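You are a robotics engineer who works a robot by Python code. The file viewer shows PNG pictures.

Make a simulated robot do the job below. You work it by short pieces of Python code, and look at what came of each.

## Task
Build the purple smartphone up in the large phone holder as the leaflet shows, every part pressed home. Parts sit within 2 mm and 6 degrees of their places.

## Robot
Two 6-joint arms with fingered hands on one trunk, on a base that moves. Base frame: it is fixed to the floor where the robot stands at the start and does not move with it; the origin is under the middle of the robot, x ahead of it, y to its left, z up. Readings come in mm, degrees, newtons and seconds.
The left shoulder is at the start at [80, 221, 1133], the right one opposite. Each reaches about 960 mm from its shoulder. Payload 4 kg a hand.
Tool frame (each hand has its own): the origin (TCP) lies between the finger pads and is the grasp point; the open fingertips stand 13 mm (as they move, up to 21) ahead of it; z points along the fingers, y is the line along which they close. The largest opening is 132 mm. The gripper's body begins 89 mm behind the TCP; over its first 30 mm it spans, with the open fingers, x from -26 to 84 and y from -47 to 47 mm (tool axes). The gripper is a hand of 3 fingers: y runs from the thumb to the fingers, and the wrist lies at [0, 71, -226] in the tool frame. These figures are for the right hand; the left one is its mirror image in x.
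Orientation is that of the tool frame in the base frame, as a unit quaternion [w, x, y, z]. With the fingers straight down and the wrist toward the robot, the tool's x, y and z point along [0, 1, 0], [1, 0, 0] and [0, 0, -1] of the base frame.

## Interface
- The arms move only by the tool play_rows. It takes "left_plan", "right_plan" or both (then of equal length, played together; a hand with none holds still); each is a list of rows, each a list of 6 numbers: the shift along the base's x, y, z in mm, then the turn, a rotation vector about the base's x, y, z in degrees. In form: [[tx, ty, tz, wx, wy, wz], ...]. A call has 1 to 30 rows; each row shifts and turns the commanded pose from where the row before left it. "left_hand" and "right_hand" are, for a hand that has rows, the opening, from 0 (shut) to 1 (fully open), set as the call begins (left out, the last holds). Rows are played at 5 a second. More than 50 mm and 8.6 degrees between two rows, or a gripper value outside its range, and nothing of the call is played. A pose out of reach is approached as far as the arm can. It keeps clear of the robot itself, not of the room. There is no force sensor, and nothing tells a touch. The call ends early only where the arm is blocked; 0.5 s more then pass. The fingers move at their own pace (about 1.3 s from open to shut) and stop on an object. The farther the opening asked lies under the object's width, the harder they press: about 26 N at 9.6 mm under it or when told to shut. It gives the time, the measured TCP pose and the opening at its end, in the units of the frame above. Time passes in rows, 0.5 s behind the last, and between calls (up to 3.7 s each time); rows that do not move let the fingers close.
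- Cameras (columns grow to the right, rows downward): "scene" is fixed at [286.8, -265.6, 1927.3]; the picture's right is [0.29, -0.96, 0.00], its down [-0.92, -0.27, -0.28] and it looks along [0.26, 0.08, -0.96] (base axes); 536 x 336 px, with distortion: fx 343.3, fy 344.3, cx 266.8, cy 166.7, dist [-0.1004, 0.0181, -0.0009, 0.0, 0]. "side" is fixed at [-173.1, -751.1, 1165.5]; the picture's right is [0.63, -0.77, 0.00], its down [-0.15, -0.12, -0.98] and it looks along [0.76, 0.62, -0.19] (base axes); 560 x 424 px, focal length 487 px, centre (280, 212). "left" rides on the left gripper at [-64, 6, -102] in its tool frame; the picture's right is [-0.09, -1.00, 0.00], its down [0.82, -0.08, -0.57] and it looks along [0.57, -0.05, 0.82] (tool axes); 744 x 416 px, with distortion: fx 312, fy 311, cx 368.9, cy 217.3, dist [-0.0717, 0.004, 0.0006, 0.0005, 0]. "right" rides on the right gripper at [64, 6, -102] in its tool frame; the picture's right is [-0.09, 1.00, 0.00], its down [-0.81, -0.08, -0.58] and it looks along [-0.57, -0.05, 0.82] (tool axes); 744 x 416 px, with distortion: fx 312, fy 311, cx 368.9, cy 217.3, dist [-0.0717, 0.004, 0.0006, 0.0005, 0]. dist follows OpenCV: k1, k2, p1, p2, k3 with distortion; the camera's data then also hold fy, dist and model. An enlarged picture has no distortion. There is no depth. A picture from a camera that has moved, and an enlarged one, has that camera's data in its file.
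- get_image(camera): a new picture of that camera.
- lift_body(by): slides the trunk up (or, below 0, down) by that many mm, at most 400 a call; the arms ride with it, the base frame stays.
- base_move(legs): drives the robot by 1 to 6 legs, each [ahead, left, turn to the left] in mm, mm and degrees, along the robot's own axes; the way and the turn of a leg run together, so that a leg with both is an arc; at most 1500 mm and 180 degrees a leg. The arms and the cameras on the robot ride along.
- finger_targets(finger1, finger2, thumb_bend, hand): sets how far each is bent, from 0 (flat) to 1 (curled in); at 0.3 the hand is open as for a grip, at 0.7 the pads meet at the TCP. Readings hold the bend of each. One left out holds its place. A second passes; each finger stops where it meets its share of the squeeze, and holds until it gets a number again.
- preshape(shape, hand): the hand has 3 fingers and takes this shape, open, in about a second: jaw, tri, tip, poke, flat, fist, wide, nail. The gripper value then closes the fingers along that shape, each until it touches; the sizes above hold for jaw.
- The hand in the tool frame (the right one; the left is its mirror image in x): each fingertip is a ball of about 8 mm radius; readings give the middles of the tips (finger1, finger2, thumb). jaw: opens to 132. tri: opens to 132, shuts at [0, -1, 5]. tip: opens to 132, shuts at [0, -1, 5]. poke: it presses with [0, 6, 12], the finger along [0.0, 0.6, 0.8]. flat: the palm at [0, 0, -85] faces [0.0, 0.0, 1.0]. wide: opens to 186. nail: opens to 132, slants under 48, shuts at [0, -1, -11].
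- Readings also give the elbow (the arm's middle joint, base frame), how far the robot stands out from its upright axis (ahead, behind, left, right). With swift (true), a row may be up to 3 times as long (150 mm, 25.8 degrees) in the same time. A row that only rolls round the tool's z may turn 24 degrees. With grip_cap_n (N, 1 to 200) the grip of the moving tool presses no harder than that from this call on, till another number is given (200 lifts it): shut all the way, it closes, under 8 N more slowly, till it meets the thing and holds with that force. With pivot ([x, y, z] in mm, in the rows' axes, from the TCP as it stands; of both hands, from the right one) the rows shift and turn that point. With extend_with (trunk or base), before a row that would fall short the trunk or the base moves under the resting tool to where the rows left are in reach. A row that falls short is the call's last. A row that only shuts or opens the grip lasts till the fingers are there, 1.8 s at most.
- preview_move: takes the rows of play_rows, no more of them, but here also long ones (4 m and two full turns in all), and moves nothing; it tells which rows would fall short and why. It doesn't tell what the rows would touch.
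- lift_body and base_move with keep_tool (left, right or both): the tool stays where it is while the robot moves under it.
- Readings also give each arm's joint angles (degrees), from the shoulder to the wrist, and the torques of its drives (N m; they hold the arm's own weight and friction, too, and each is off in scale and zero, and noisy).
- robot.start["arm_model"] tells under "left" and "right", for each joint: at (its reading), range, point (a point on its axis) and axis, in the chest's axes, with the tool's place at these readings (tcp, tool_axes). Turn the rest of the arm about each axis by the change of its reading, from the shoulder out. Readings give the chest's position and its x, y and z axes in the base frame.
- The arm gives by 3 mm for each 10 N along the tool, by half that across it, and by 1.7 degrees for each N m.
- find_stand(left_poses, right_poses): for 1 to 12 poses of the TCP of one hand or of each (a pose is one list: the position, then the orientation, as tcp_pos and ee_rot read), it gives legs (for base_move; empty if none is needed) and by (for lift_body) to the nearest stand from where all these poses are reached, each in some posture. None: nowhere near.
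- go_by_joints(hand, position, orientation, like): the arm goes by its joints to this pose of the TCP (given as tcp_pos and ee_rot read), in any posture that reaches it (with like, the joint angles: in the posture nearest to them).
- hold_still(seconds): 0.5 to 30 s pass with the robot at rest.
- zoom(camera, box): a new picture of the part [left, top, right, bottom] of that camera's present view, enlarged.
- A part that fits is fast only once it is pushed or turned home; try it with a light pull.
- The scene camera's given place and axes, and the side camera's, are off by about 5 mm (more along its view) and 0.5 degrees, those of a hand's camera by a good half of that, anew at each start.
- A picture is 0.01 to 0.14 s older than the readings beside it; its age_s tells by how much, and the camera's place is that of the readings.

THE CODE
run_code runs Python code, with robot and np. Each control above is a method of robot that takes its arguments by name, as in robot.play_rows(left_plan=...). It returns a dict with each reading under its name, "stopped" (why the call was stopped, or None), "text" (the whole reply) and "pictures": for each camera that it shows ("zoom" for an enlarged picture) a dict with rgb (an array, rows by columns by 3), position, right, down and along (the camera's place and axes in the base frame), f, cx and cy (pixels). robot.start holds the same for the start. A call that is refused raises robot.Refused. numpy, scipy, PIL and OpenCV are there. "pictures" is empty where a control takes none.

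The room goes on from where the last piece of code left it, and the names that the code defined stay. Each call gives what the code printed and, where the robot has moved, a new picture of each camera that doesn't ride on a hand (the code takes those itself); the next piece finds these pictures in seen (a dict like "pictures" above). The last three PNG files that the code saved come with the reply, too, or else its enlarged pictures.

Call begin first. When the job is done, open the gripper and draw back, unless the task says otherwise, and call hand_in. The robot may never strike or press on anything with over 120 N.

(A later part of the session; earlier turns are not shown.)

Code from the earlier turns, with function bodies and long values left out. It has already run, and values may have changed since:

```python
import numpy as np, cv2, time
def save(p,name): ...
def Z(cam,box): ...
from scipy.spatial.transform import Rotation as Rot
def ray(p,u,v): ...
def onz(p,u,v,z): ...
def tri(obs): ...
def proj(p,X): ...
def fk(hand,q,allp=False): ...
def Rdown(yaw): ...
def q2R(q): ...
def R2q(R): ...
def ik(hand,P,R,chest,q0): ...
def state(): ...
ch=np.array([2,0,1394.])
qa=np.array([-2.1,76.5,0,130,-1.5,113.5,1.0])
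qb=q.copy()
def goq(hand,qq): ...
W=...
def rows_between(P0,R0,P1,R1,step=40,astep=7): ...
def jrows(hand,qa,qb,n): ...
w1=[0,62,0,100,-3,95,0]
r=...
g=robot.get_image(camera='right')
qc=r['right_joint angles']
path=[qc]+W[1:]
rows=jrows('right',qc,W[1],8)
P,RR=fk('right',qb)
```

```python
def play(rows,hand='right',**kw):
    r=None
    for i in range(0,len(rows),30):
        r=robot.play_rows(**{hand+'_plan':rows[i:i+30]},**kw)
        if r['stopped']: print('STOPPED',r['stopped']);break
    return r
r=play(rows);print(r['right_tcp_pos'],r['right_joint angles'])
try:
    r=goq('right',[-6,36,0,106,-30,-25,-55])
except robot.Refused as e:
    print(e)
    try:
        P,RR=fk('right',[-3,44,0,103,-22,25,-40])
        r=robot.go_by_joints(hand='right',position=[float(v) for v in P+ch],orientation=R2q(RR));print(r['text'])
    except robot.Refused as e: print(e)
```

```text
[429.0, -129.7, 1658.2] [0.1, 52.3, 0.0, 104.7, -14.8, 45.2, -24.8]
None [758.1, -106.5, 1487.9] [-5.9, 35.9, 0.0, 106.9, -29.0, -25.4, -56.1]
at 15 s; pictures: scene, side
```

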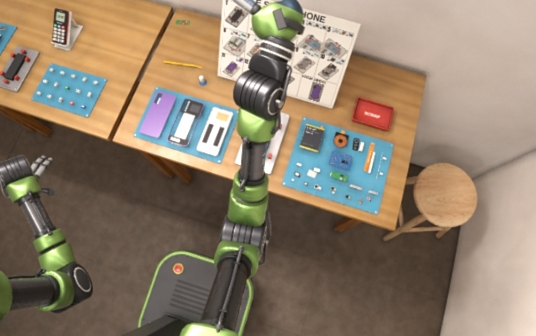

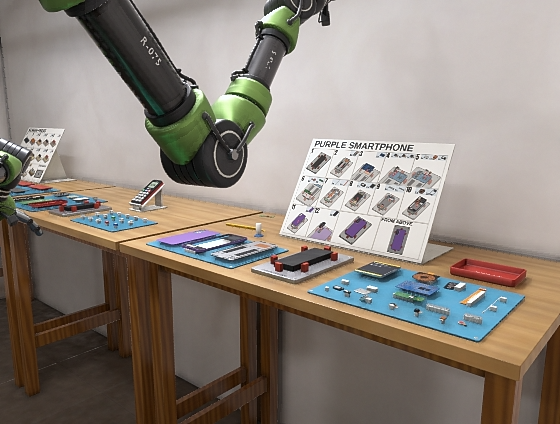

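```python
ST={}
def upd(r):
    ST.update({k:v for k,v in r.items() if k!='pictures'});return r
def pose(hand='right'): return np.array(ST[hand+'_tcp_pos']),q2R(ST[hand+'_ee_rot'])
def play(rows,hand='right',**kw):
    r=None
    for i in range(0,len(rows),30):
        r=upd(robot.play_rows(**{hand+'_plan':rows[i:i+30]},**kw))
        if r['stopped']: print('STOPPED',r['stopped']);break
    return r
def moveto(P,R=None,hand='right',step=40,astep=7,**kw):
    P0,R0=pose(hand)
    if R is None: R=R0
    return play(rows_between(P0,R0,P,R,step,astep),hand,**kw)
def img(cam='right'): return robot.get_image(camera=cam)['pictures'][cam]
upd(r)
r=play(jrows('right',r['right_joint angles'],[-13,27,0,112,-49,-85,-85],8));print(r['right_tcp_pos'],r['right_joint angles'])
R=Rot.from_euler('y',-30,degrees=True).as_matrix()@Rdown(90)
r=moveto([720,-125,1070],R);print(r['text'])
p=img();save(p,'a.png')
```

```text
[724.5, -180.2, 1190.7] [-12.9, 27.0, 0.0, 111.9, -48.8, -84.8, -84.5]
time: 21.3
left_tcp_pos: [324.7, 538.2, 848.2]
left_ee_rot: [-0.004, 0.685, 0.685, 0.247]
left_finger_gap: 132.1
left_shape: jaw
left_bend: [0.3, 0.3, 0.3]
left_fingertips: [[-12.1, 73.9, 4.9], [11.8, 74.7, 4.7], [-0.1, -75.0, 4.3]]
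left_joint angles: [45.1, -6.9, 0.0, 112.2, -28.5, -105.3, -45.6]
left_joint torques: [0.5, 7.28, 0.51, 6.38, -0.42, 0.18, -0.08]
left_elbow: [74.7, 217.1, 1017.5]
right_tcp_pos: [719.2, -124.5, 1071.6]
right_ee_rot: [0.255, 0.002, 0.967, -0.002]
right_finger_gap: 131.8
right_shape: jaw
right_bend: [0.3, 0.3, 0.3]
right_fingertips: [[12.2, 73.8, 5.2], [-11.9, 74.4, 5.1], [0.0, -75.1, 4.2]]
right_joint angles: [-17.7, 35.0, 0.0, 89.0, -48.7, -103.6, -82.1]
right_joint torques: [0.1, 20.87, -0.62, 9.01, -0.67, 0.11, 0.11]
right_elbow: [315.8, -143.3, 1107.9]
right joints allow a turn about the tool's z of: [20.0, -90.0]
trunk travel left (down, up): [-646.0, 194.0]
robot x, y, heading: [0.4, 1.5, -0.0]
stands out: [743.0, 290.0, 558.0, 310.0]
chest position: [2.7, 1.3, 1394.1]
chest axes: [[1.0, 0.0, -0.0022], [0.0, 1.0, -0.0008], [0.0022, 0.0008, 1.0]]
at 21 s; pictures: scene, side, a.png
```

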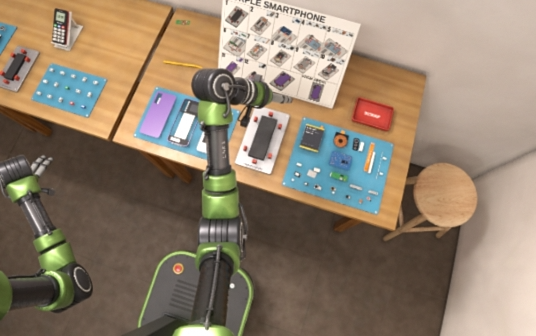

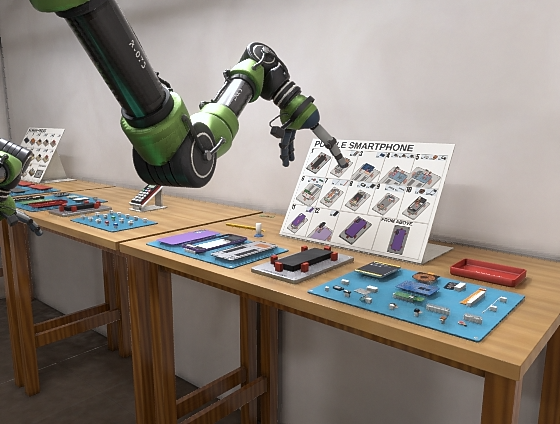

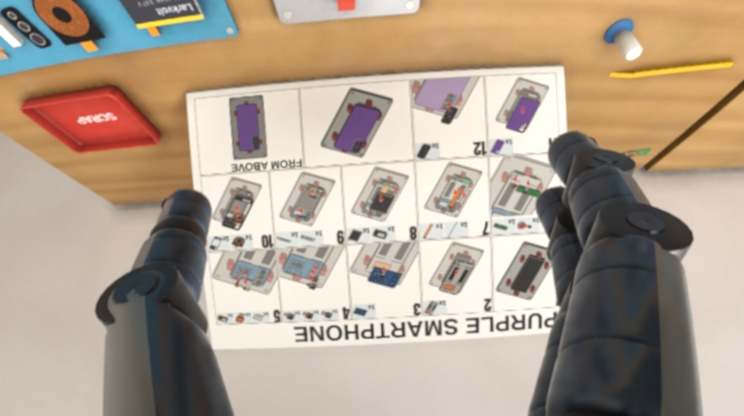

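```python
def zoom_at(X,half=62,cam='right',p=None):
    # zoom about world point X
    if p is None: p=img(cam)
    H,Wd=p['rgb'].shape[:2];u,v=proj(p,X);hv=half*H/Wd
    u=np.clip(u,half,Wd-half);v=np.clip(v,hv,H-hv)
    return Z(cam,[round(u-half),round(v-hv),round(u+half),round(v+hv)])
def ortho(ps,C,ex,ey,w,h,res):
    # picture right=ex, down=ey, centred at C; w,h in mm
    if isinstance(ps,dict): ps=[ps]
    nx,ny=int(w/res),int(h/res)
    a,b=np.meshgrid((np.arange(nx)-nx/2)*res,(np.arange(ny)-ny/2)*res)
    X=(np.array(C,float)+a[...,None]*np.array(ex)+b[...,None]*np.array(ey)).reshape(-1,3)
    out=np.zeros((ny,nx,3),np.uint8);best=np.full((ny,nx),-1e9)
    for p in ps:
        uv=proj(p,X).reshape(ny,nx,2).astype(np.float32);H,Wd=p['rgb'].shape[:2]
        m=np.minimum(np.minimum(uv[...,0],Wd-1-uv[...,0]),np.minimum(uv[...,1],H-1-uv[...,1]))
        im=cv2.remap(p['rgb'],uv[...,0],uv[...,1],cv2.INTER_CUBIC)
        s=(m>0)&(m>best);out[s]=im[s];best[s]=m[s]
    return out
LB=np.array([855.7,92,844]);LR=np.array([849.3,-330,844.7]);LT=np.array([1003,-331,1105.3])
lex=(LR-LB)/np.linalg.norm(LR-LB);ley=(LR-LT)/np.linalg.norm(LR-LT)
def lp(a,b): return LB+(LR-LB)*a+(LT-LR)*b
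def panel(i):
    row,col=divmod(i-1,5);return lp(0.025+0.19*(col+.5),0.865-0.28*(row+.5))
def shoot_panel(i,C=None,w=95):
    if C is None: C=panel(i)
    p=img();ps=[zoom_at(C+ley*d,p=p) for d in (-22,22)]
    return ortho(ps,C,lex,ley,w,95,0.11)
save(shoot_panel(3),'a.png');save(shoot_panel(4),'b.png');save(shoot_panel(5),'c.png')
```

```text
at 21 s; pictures: a.png, b.png, c.png
```

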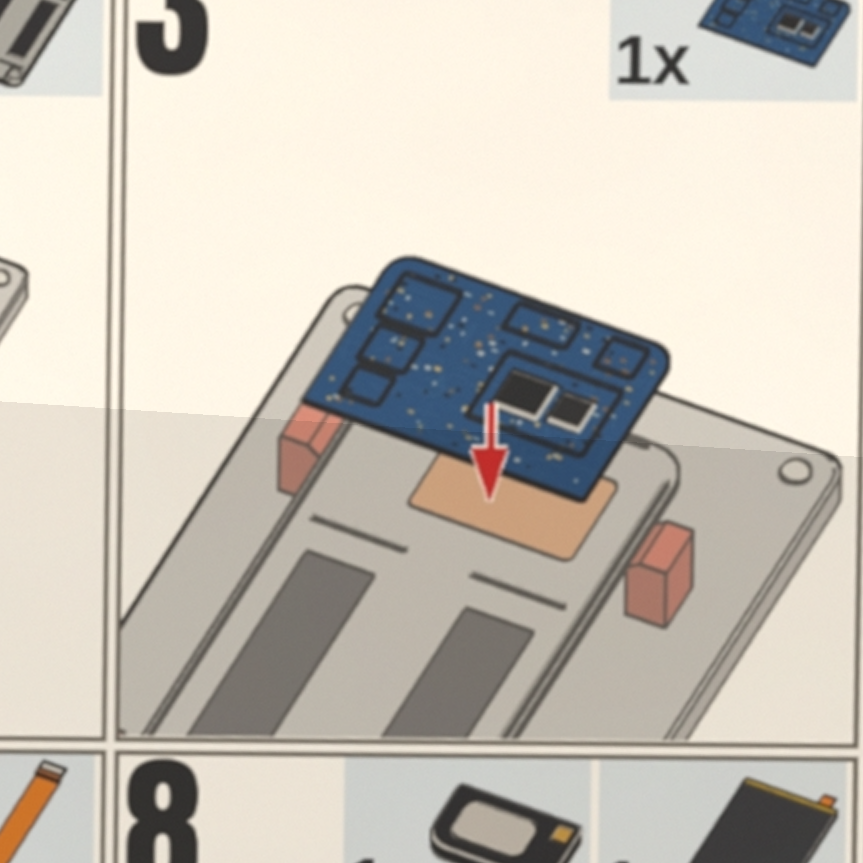

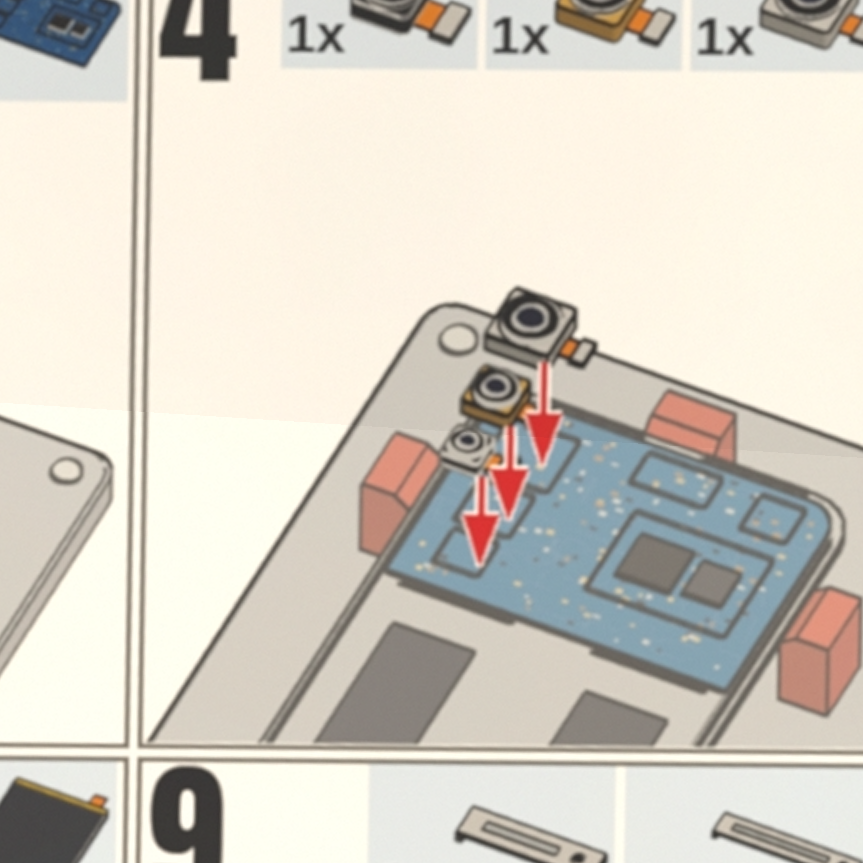

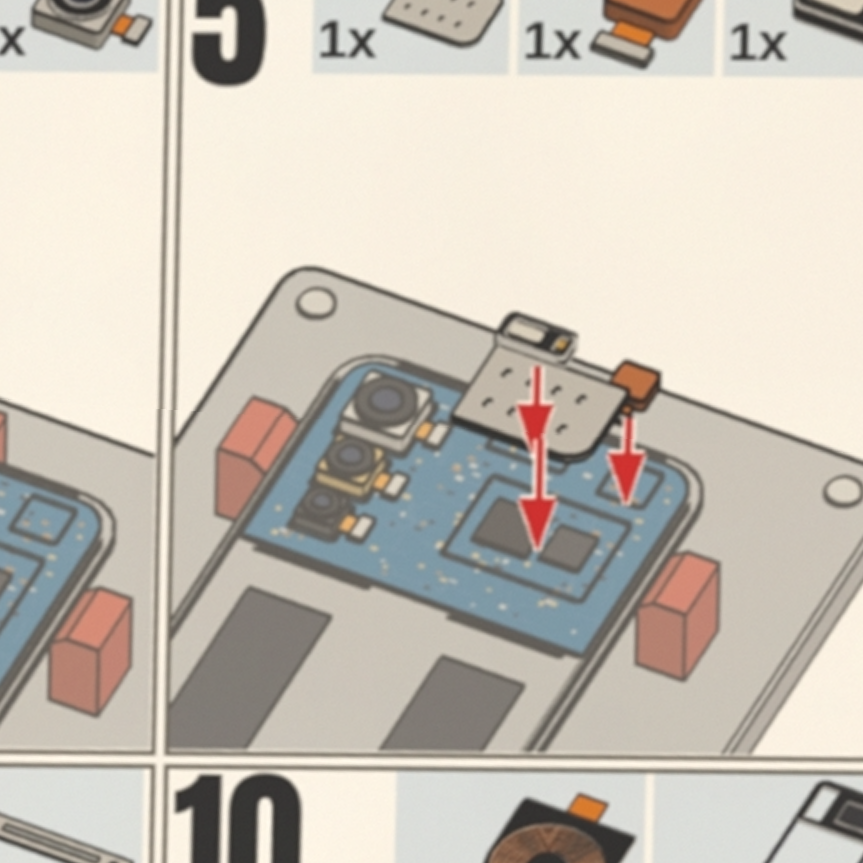

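```python
PAN={}
def panel(i):
    row,col=divmod(i-1,5);return lp(0.025+0.19*(col+.5),0.865-0.28*(row+.5))-ley*(12,10,8)[row]+lex*7
for i,n in ((7,'a'),(8,'b'),(9,'c')):
    PAN[i]=shoot_panel(i);save(PAN[i],n+'.png')
```

```text
at 21 s; pictures: a.png, b.png, c.png
```

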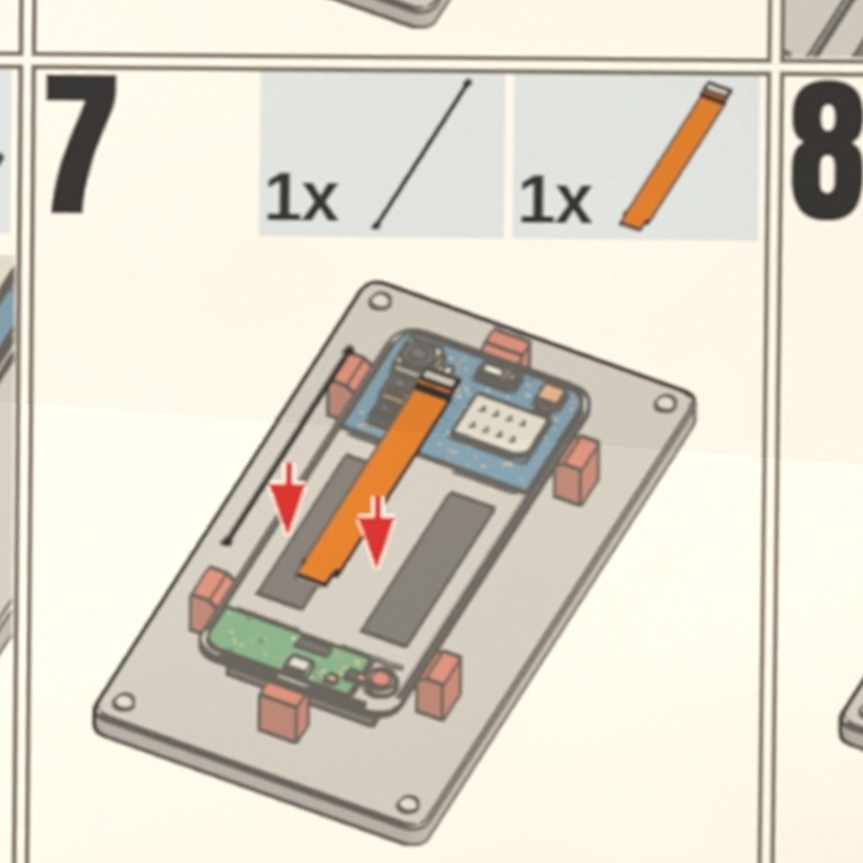

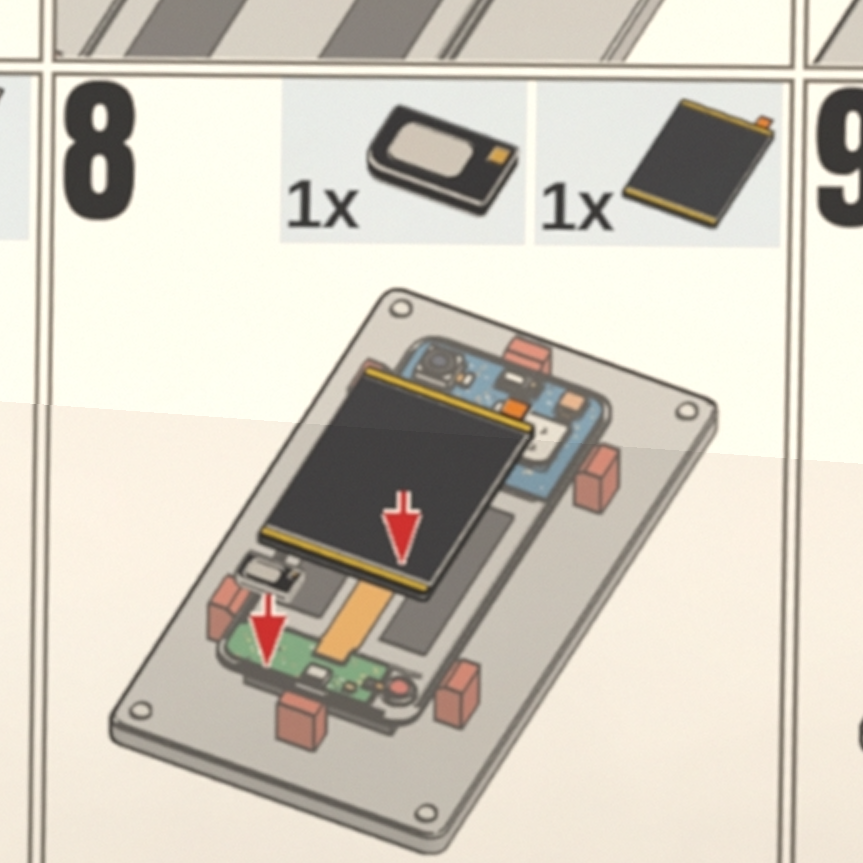

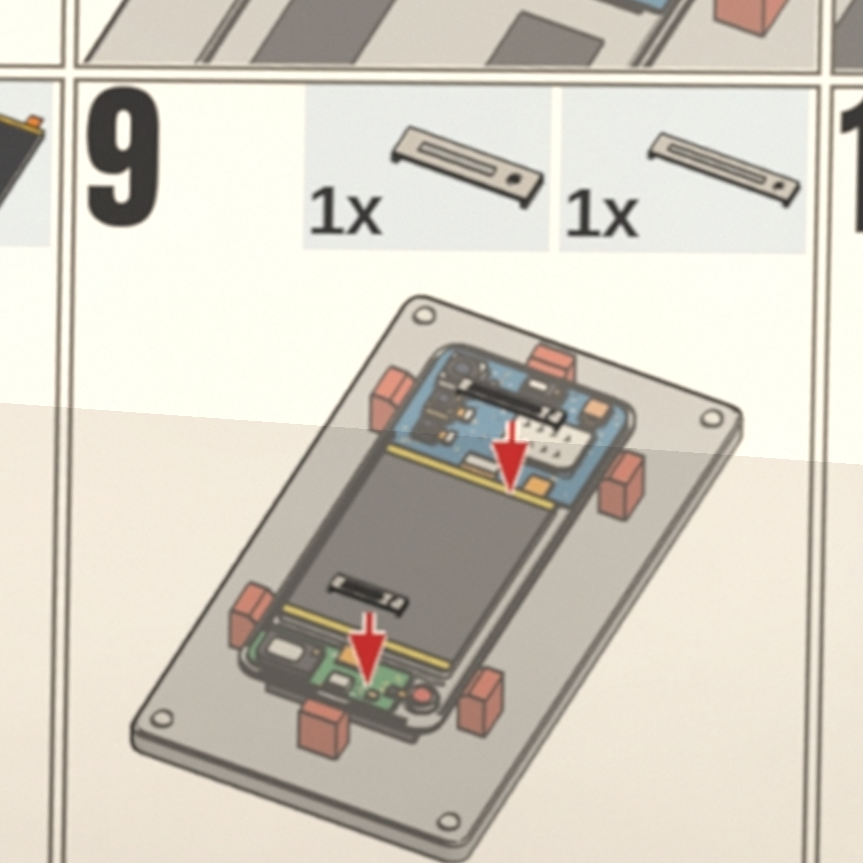

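```python
for i,n in ((10,'a'),(11,'b'),(12,'c')):
    PAN[i]=shoot_panel(i);save(PAN[i],n+'.png')
```

```text
at 21 s; pictures: a.png, b.png, c.png
```

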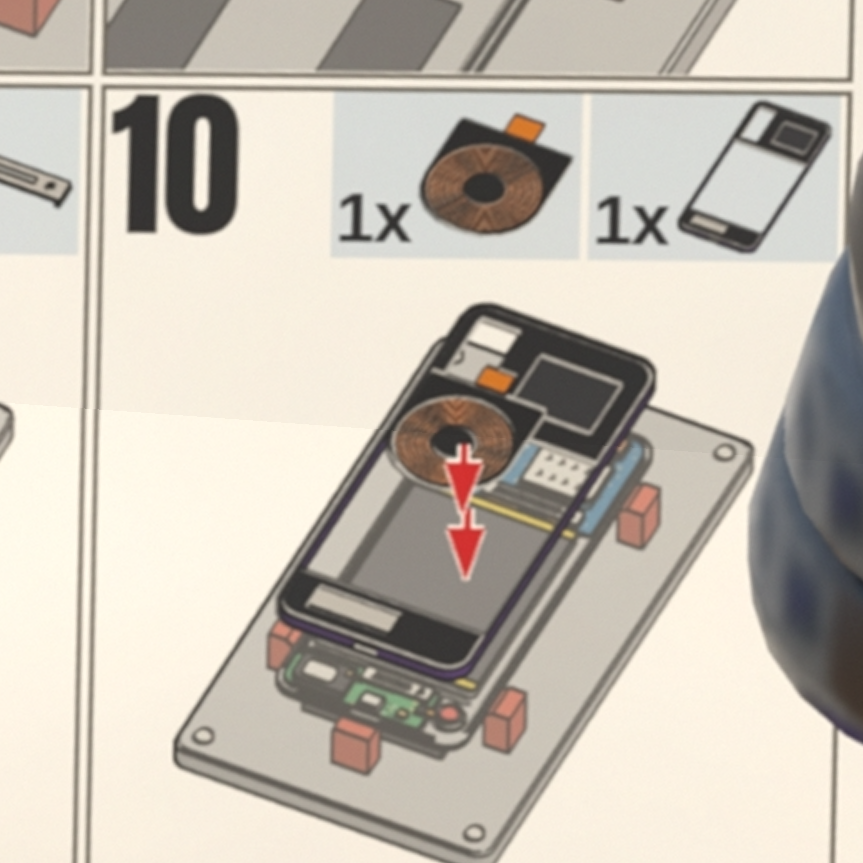

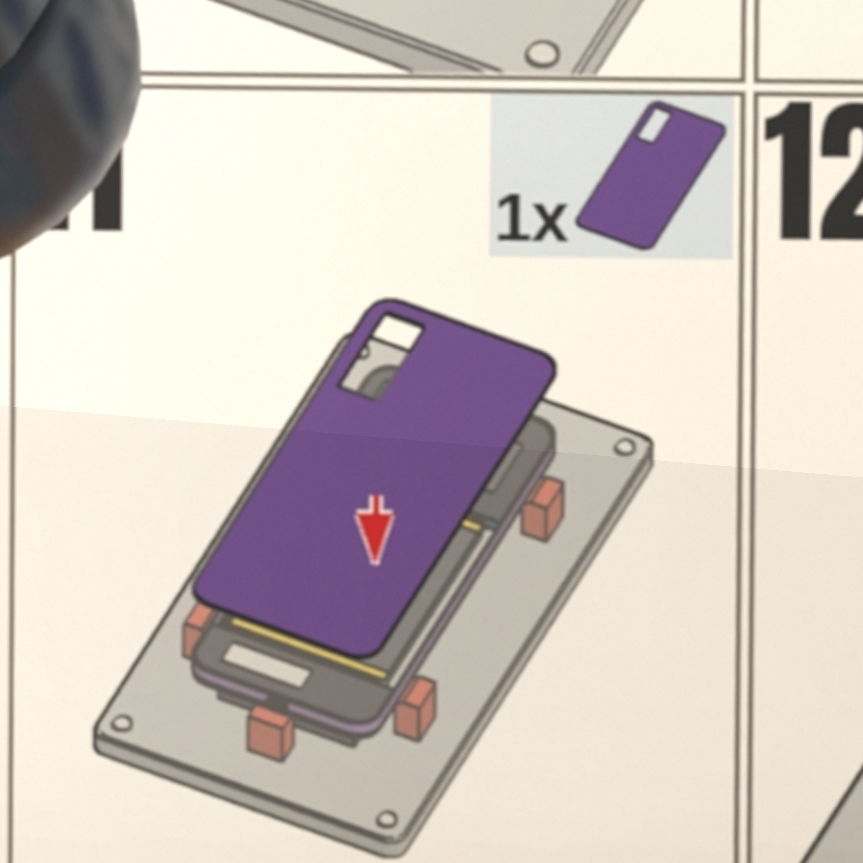

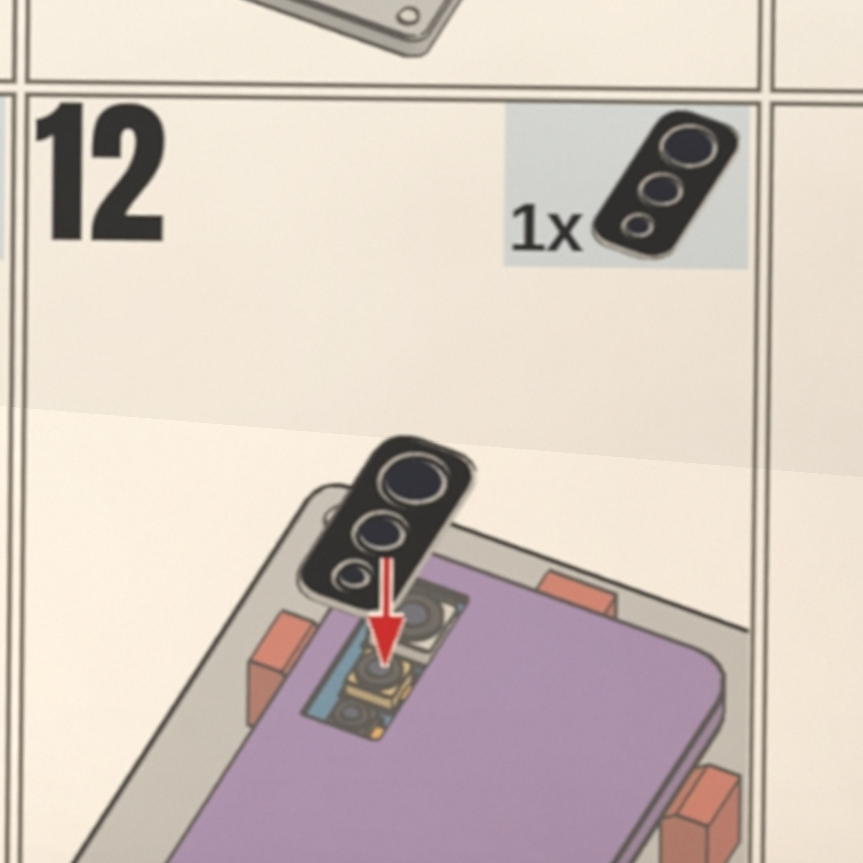

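```python
PAN[13]=shoot_panel(13,lp(.55,.165),w=125);PAN[14]=shoot_panel(14,lp(.85,.165),w=125)
for i in (3,4,5): PAN[i]=shoot_panel(i)
r=moveto([745,-20,1060]);print(r['right_joint angles'])
for i,n in ((1,'a'),(2,'b'),(6,'c')):
    PAN[i]=shoot_panel(i);save(PAN[i],n+'.png')
```

```text
[-26.2, 44.0, 0.0, 70.3, -49.9, -103.1, -69.5]
at 23 s; pictures: scene, side, a.png, b.png, c.png
```

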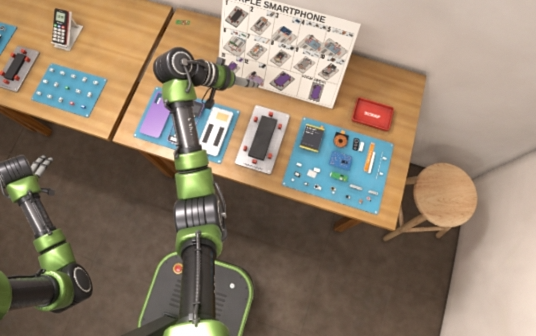

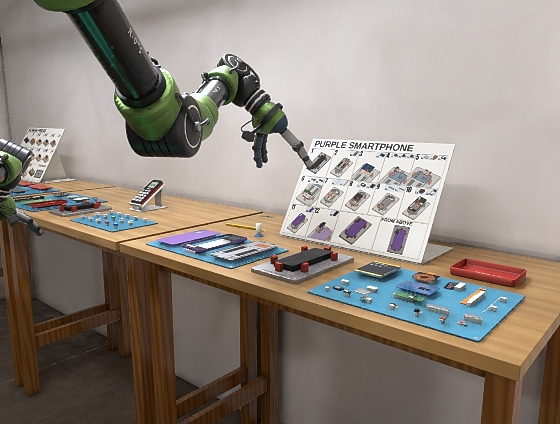

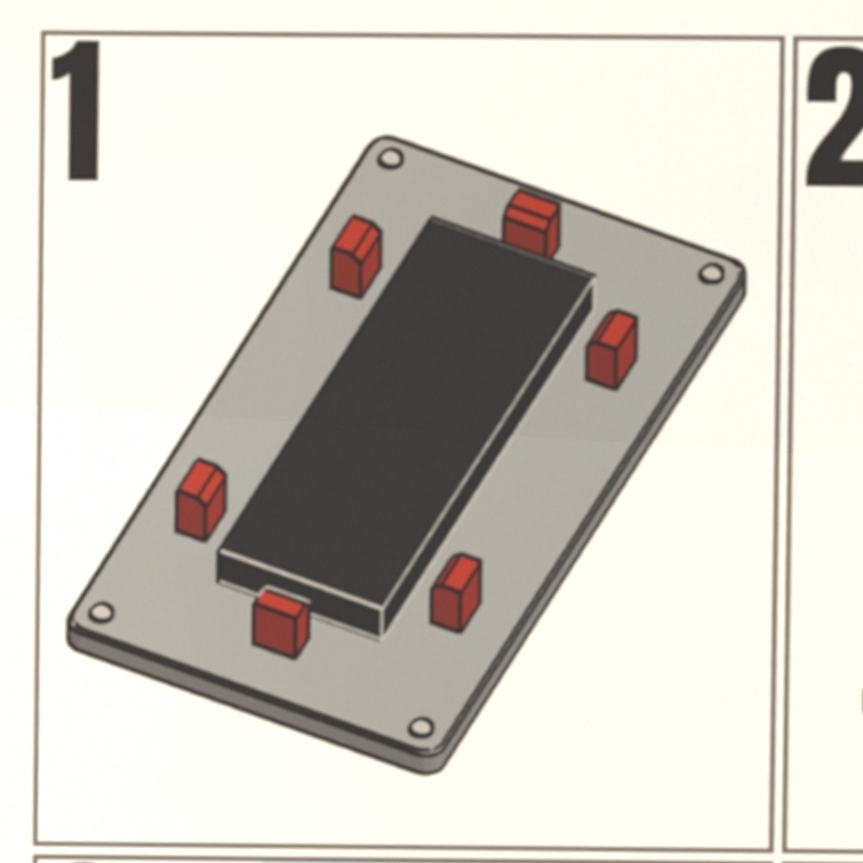

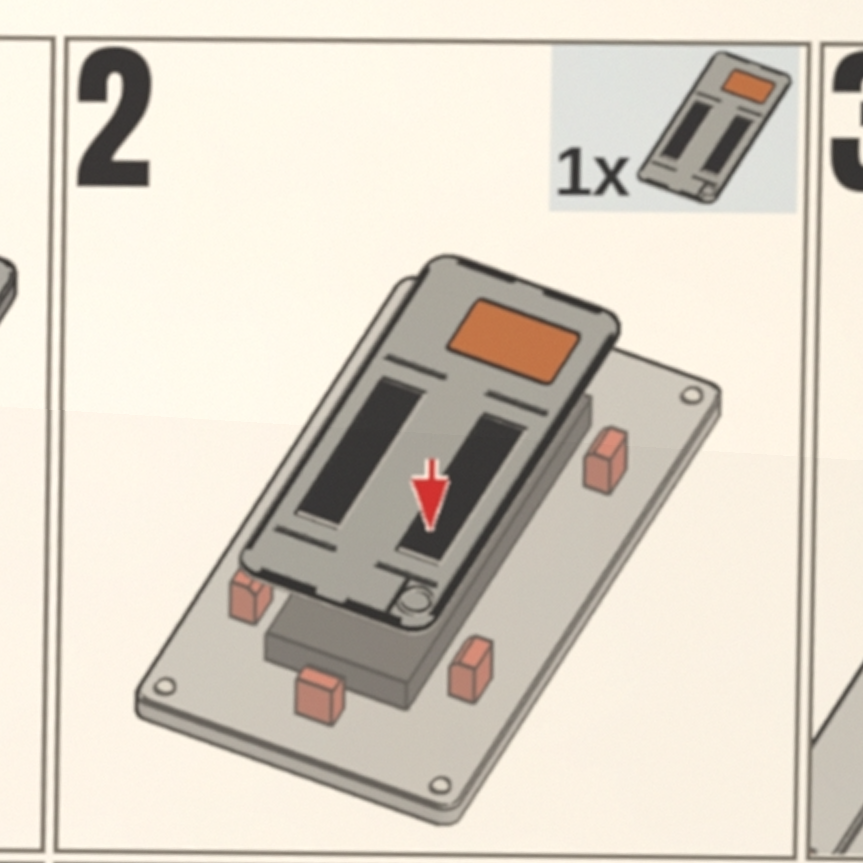

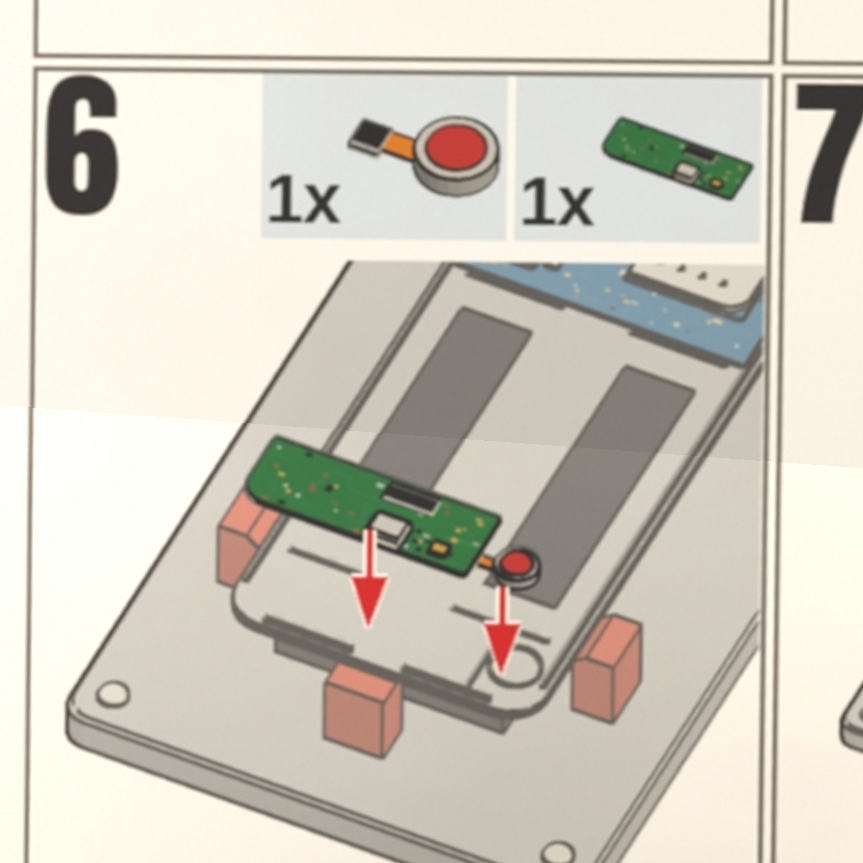

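```python
save(PAN[13],'a.png');save(PAN[14],'b.png');save(np.vstack([PAN[i][:330] for i in (3,4,5)]),'c.png')
```

```text
at 23 s; pictures: a.png, b.png, c.png
```

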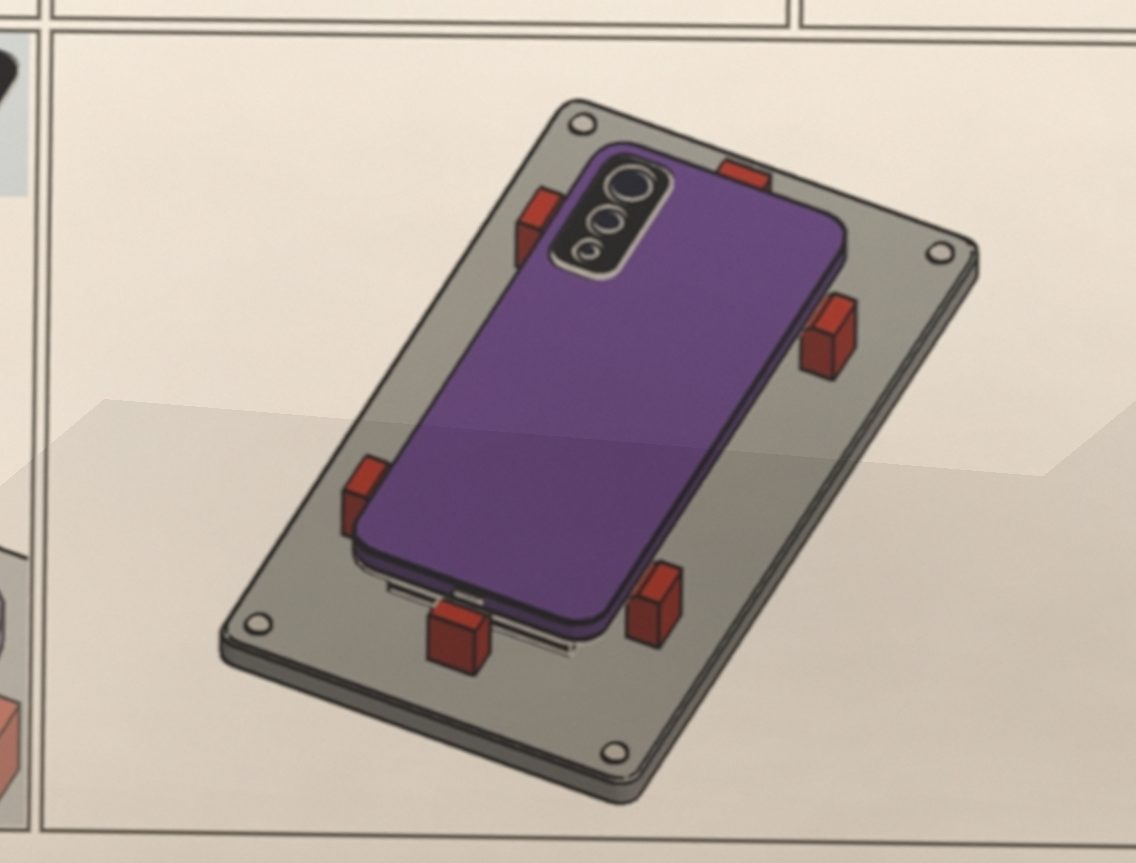

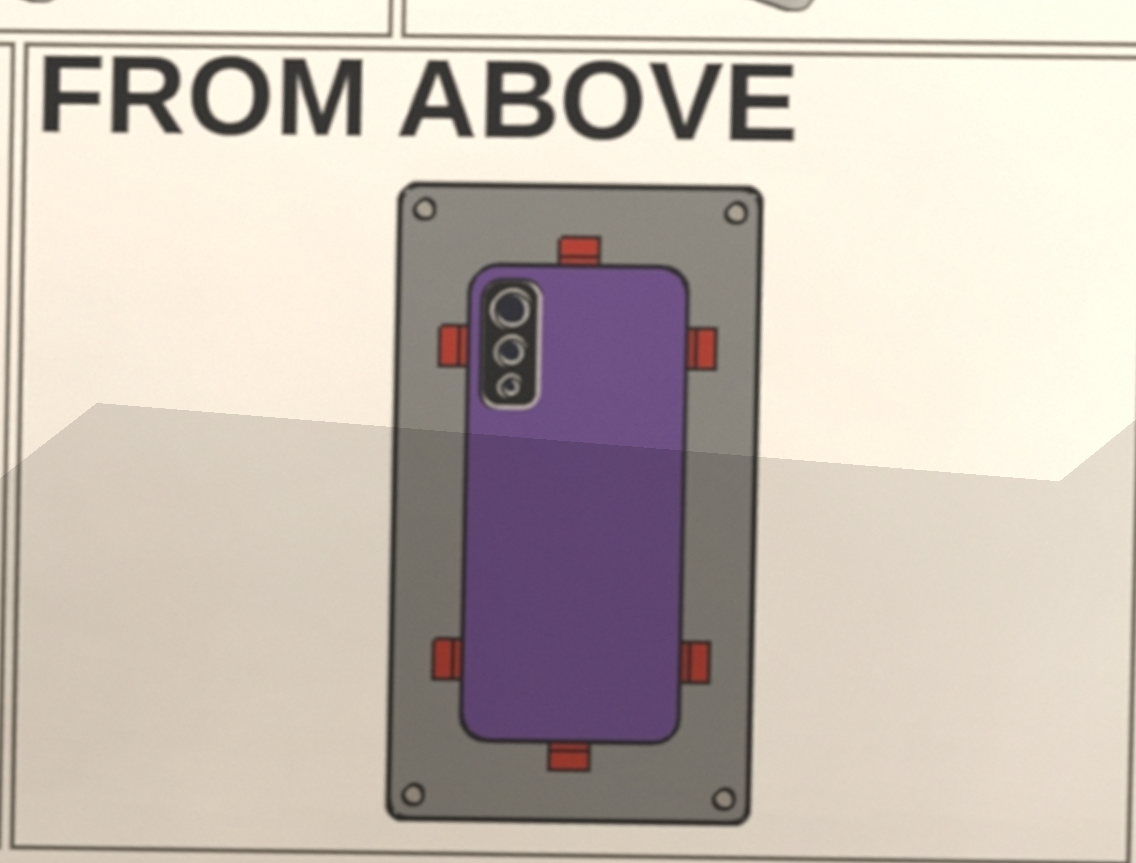

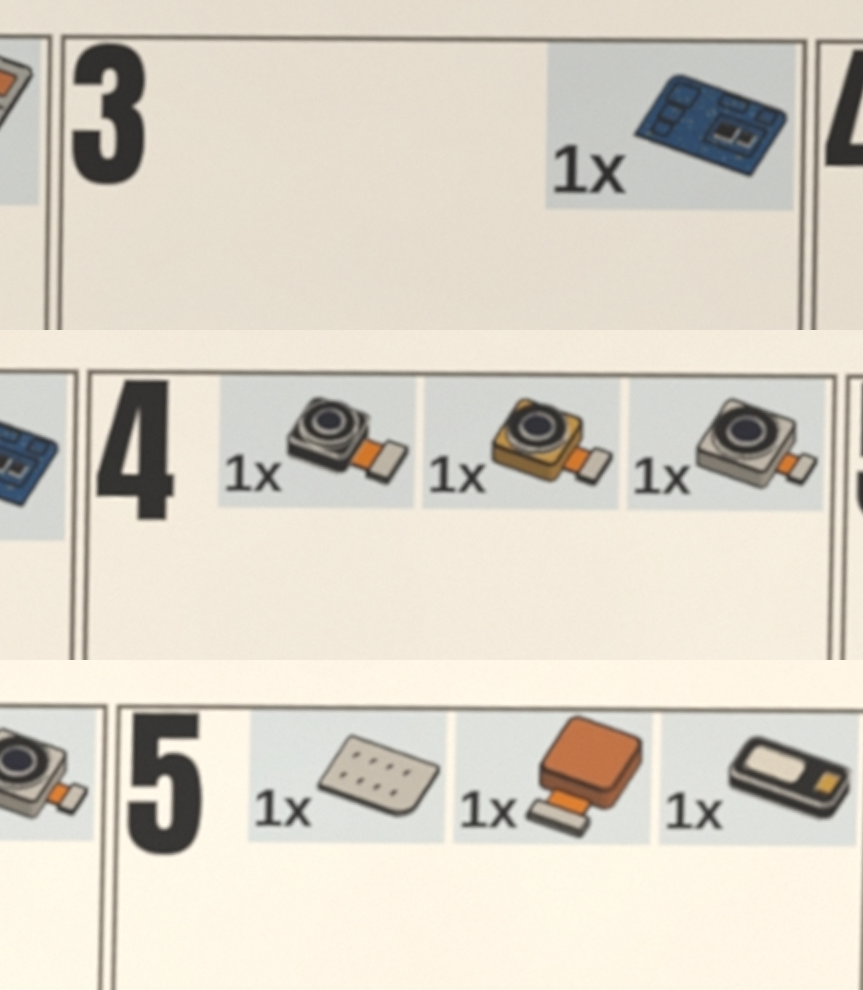

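```python
r=moveto([640,-200,1020],Rot.from_euler('y',-15,degrees=True).as_matrix()@Rdown(90))
r=moveto([600,-405,950],Rdown(90));print(r['right_tcp_pos'],r['right_joint angles'])
def flip(p): return p['rgb'][::-1,::-1]
p=img();save(flip(p),'a.png')
EX=np.array([0,-1.,0]);EY=np.array([-1.,0,0])
def mosaic(C,w,h,res,half=62,cam='right',p=None):
    # tile zooms to cover the rectangle on plane z=C[2]
    if p is None: p=img(cam)
    H,Wd=p['rgb'].shape[:2]
    cs=np.array([np.array(C)+EX*a*w/2+EY*b*h/2 for a in (-1,0,1) for b in (-1,0,1)]);uv=proj(p,cs)
    u0,v0=np.maximum(uv.min(0)-2,0);u1,v1=np.minimum(uv.max(0)+2,[Wd,H]);bw=2*half;bh=bw*H/Wd
    nu=int(max(1,np.ceil((u1-u0-bw)/(bw*.85))+1));nv=int(max(1,np.ceil((v1-v0-bh)/(bh*.85))+1));ps=[]
    for u in (np.linspace(u0+half,u1-half,nu) if nu>1 else [(u0+u1)/2]):
        for v in (np.linspace(v0+bh/2,v1-bh/2,nv) if nv>1 else [(v0+v1)/2]):
            u=np.clip(u,half,Wd-half);v=np.clip(v,bh/2+1,H-bh/2-1)
            ps.append(Z(cam,[round(u-half),round(v-bh/2),round(u+half),round(v+bh/2)]))
    return ortho(ps,C,EX,EY,w,h,res),ps
t=time.time();o,ps=mosaic([660,-405,848],330,260,0.25,half=110,p=p);save(o,'b.png');print(len(ps),time.time()-t)
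```

```text
[601.4, -405.8, 949.8] [12.4, 26.6, 0.0, 86.7, -39.7, -100.1, -114.6]
9 20.868008852005005
at 26 s; pictures: scene, side, a.png, b.png
```

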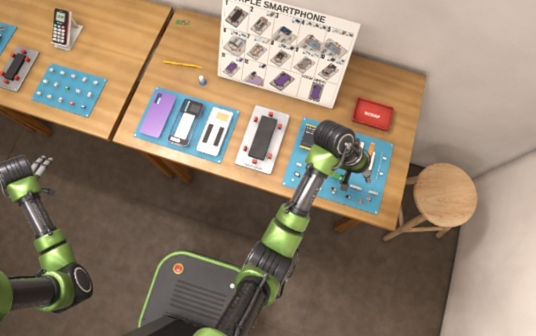

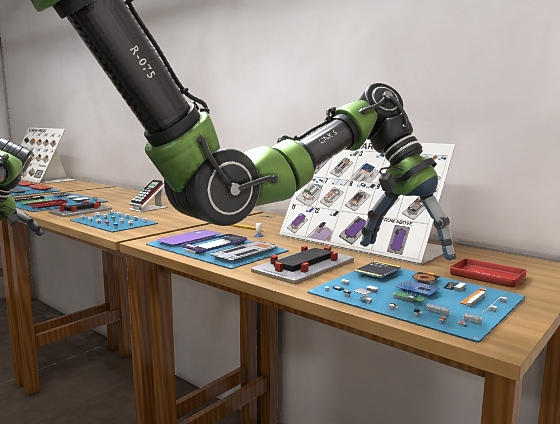

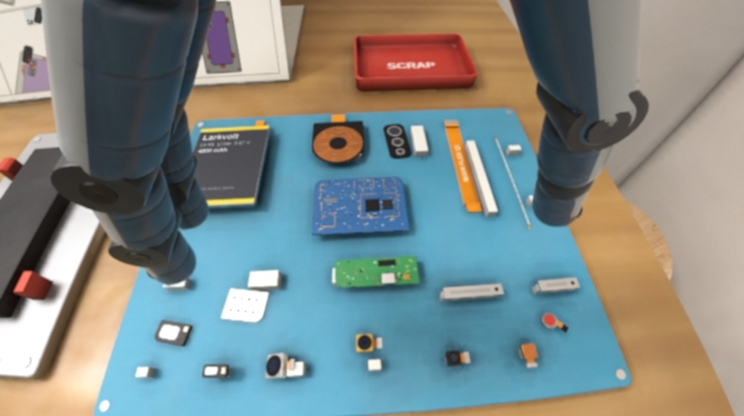

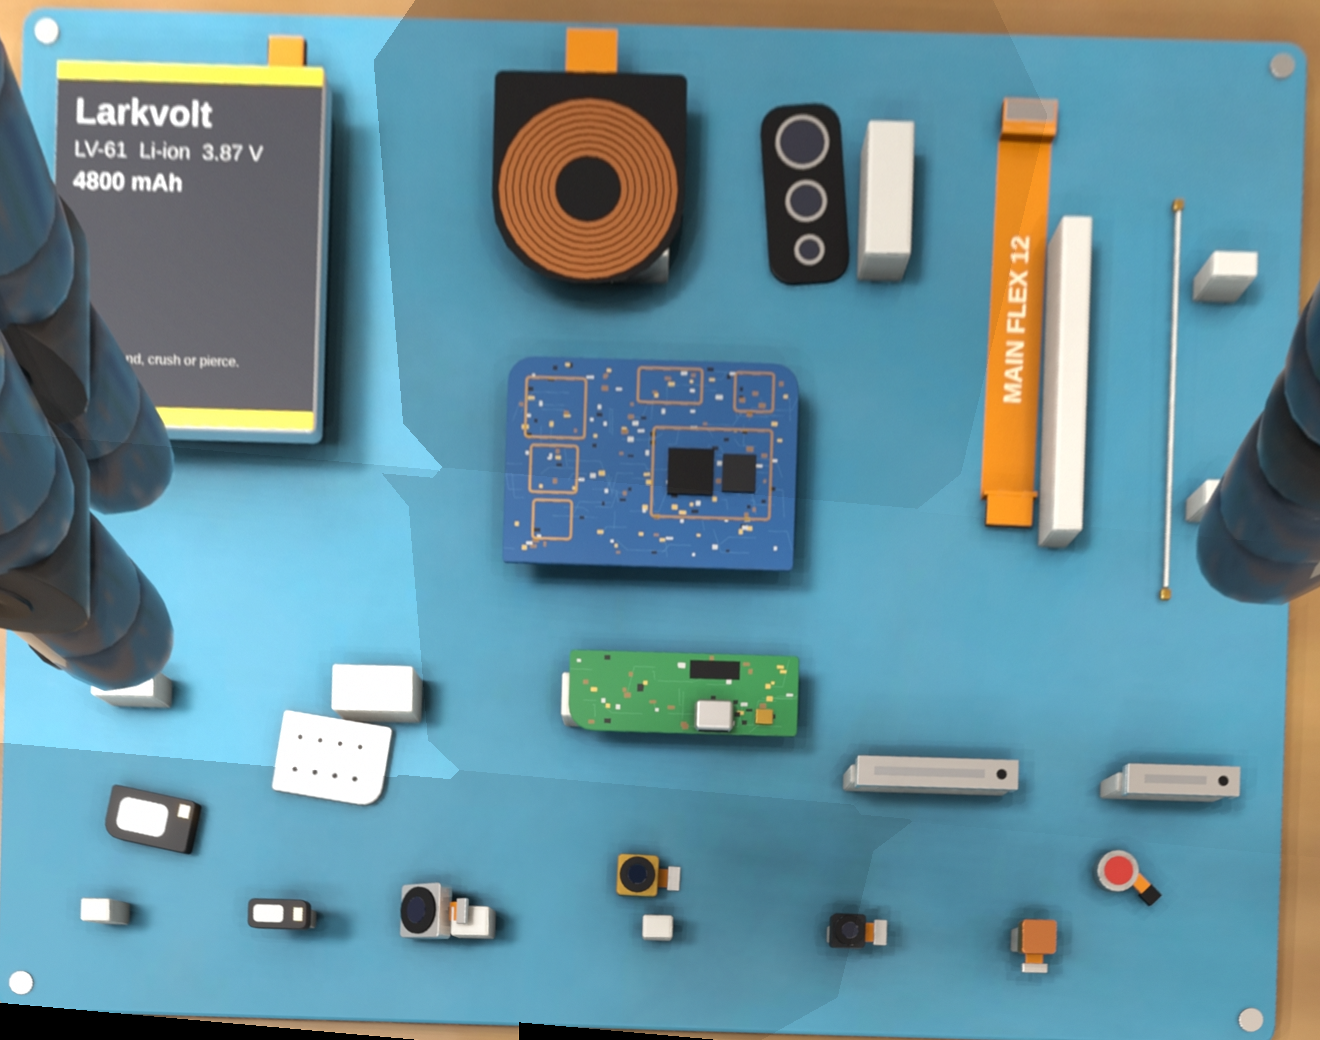

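```python
MOS1=ps
qr=ST['right_joint angles']
for h in (1394,1450,1500):
  for P in ([650,45,855],[650,135,855],[650,230,855],[668,-135,870],[668,-135,950],[560,-300,850],[560,-520,850],[740,-520,850]):
    out=[]
    for yaw in (45,90,135,170):
        q,e=ik('right',np.array(P),Rdown(yaw),np.array([2,0,h]),qr);out.append(str(q[[1,3,4,5,6]].round(0).astype(int))+' %d'%e)
    print(h,P,out)
r=moveto([620,-135,950],Rdown(90));print(r['right_tcp_pos'],r['right_joint angles'])
p=img();save(flip(p),'a.png')
o,ps=mosaic([668,-135,865],150,250,0.25,half=110,p=p);save(o,'b.png');MOSH=ps
```

```text
1394 [650, 45, 855] ['[  59   12  -12 -104  -17] 28', '[ 59  12 -34 -92 -54] 8', '[ 40  48 -39 -80 -99] 0', '[  32   62  -27  -63 -135] 0']
1394 [650, 135, 855] ['[  60   12   -8 -100  -11] 55', '[ 60  12 -31 -89 -48] 38', '[ 58  12 -43 -69 -82] 7', '[  43   42  -33  -60 -123] 0']
1394 [650, 230, 855] ['[ 61  12  -4 -94  -6] 90', '[ 61  12 -28 -86 -42] 76', '[ 59  12 -43 -66 -75] 46', '[  59   12  -42  -48 -105] 22']
1394 [668, -135, 870] ['[  55   22  -22 -111  -34] 0', '[  39   52  -39 -100  -79] 0', '[  28   70  -34  -78 -120] 0', '[  24   77  -15  -64 -157] 0']
1394 [668, -135, 950] ['[  70    2  -22 -111  -34] 18', '[  40   64  -41 -110  -88] 0', '[  30   80  -34  -88 -126] 0', '[  26   87  -14  -76 -160] 0']
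1394 [560, -300, 850] ['[  22   75  -34 -115  -61] 27', '[ 16  86 -41 -98 -98] 0', '[   8   96  -26  -74 -138] 0', '[   5   99   -7  -64 -172] 17']
1394 [560, -520, 850] ['[  34   57  -39 -104  -75] 0', '[  24   74  -36  -80 -115] 0', '[  18   82  -11  -62 -163] 0', '[  16   83  -12  -56 -172] 89']
1394 [740, -520, 850] ['[ 60  12 -36 -79 -55] 65', '[ 59  12 -44 -57 -89] 33', '[  58   12  -26  -34 -140] 8', '[  62    2  -15  -22 -172] 47']
1450 [650, 45, 855] ['[ 55  12 -12 -96 -16] 44', '[ 54  12 -34 -85 -51] 25', '[ 45  29 -42 -69 -90] 0', '[  33   50  -30  -54 -129] 0']
1450 [650, 135, 855] ['[ 56  12  -8 -93 -10] 71', '[ 55  12 -31 -83 -45] 55', '[ 54  12 -44 -63 -77] 25', '[  53   12  -42  -43 -108] 2']
1450 [650, 230, 855] ['[ 57  12  -4 -88  -5] 106', '[ 56  12 -28 -79 -39] 92', '[ 55  12 -44 -60 -71] 65', '[ 54  12 -46 -41 -99] 41']
1450 [668, -135, 870] ['[ 55  12 -21 -99 -30] 14', '[ 42  36 -38 -91 -71] 0', '[  29   60  -36  -70 -114] 0', '[  24   68  -16  -55 -154] 0']
1450 [668, -135, 950] ['[  55   26  -23 -115  -36] 4', '[  39   56  -40 -104  -82] 0', '[  29   74  -34  -81 -122] 0', '[  24   81  -14  -68 -158] 0']
1450 [560, -300, 850] ['[  25   63  -32 -114  -54] 0', '[ 16  77 -40 -91 -92] 0', '[   8   87  -28  -65 -134] 0', '[   5   90   -7  -55 -172] 15']
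1450 [560, -520, 850] ['[ 37  43 -37 -95 -68] 0', '[  25   63  -38  -72 -109] 0', '[  18   73  -12  -53 -161] 0', '[  17   72  -14  -47 -172] 83']
1450 [740, -520, 850] ['[ 56  12 -36 -72 -52] 82', '[ 54  12 -47 -51 -83] 52', '[  53   12  -32  -26 -133] 29', '[  57    2  -16  -13 -172] 50']
1500 [650, 45, 855] ['[ 52  12 -12 -89 -15] 62', '[ 51  12 -34 -78 -48] 44', '[ 49  12 -47 -57 -79] 13', '[  39   31  -36  -43 -120] 0']
1500 [650, 135, 855] ['[ 53  12  -8 -86 -10] 89', '[ 52  12 -31 -76 -42] 73', '[ 50  12 -47 -57 -73] 45', '[  49   12  -47  -37 -101] 23']
1500 [650, 230, 855] ['[ 54  12  -4 -81  -5] 123', '[ 53  12 -29 -73 -37] 110', '[ 51  12 -46 -55 -67] 84', '[ 50  12 -51 -36 -92] 62']
1500 [668, -135, 870] ['[ 52  12 -21 -92 -28] 31', '[ 50  12 -39 -77 -61] 7', '[  31   47  -39  -62 -107] 0', '[  25   57  -19  -46 -151] 0']
1500 [668, -135, 950] ['[  58   12  -21 -103  -31] 5', '[ 40  46 -39 -96 -76] 0', '[  28   66  -35  -74 -117] 0', '[  23   73  -15  -60 -156] 0']
1500 [560, -300, 850] ['[  27   51  -30 -105  -49] 0', '[ 17  66 -40 -84 -86] 0', '[   8   78  -30  -58 -129] 0', '[   6   81   -7  -47 -172] 12']
1500 [560, -520, 850] ['[ 48  12 -38 -79 -56] 1', '[  27   51  -40  -65 -102] 0', '[  20   62  -14  -44 -158] 0', '[  19   60  -16  -37 -172] 77']
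1500 [740, -520, 850] ['[ 52  12 -37 -67 -49] 101', '[ 50  12 -51 -46 -78] 73', '[  49   12  -40  -20 -125] 51', '[  52    5  -17   -8 -172] 63']
[619.7, -142.8, 948.2] [-15.4, 30.5, 0.0, 80.2, -43.4, -115.3, -92.4]
at 28 s; pictures: scene, side, a.png, b.png
```

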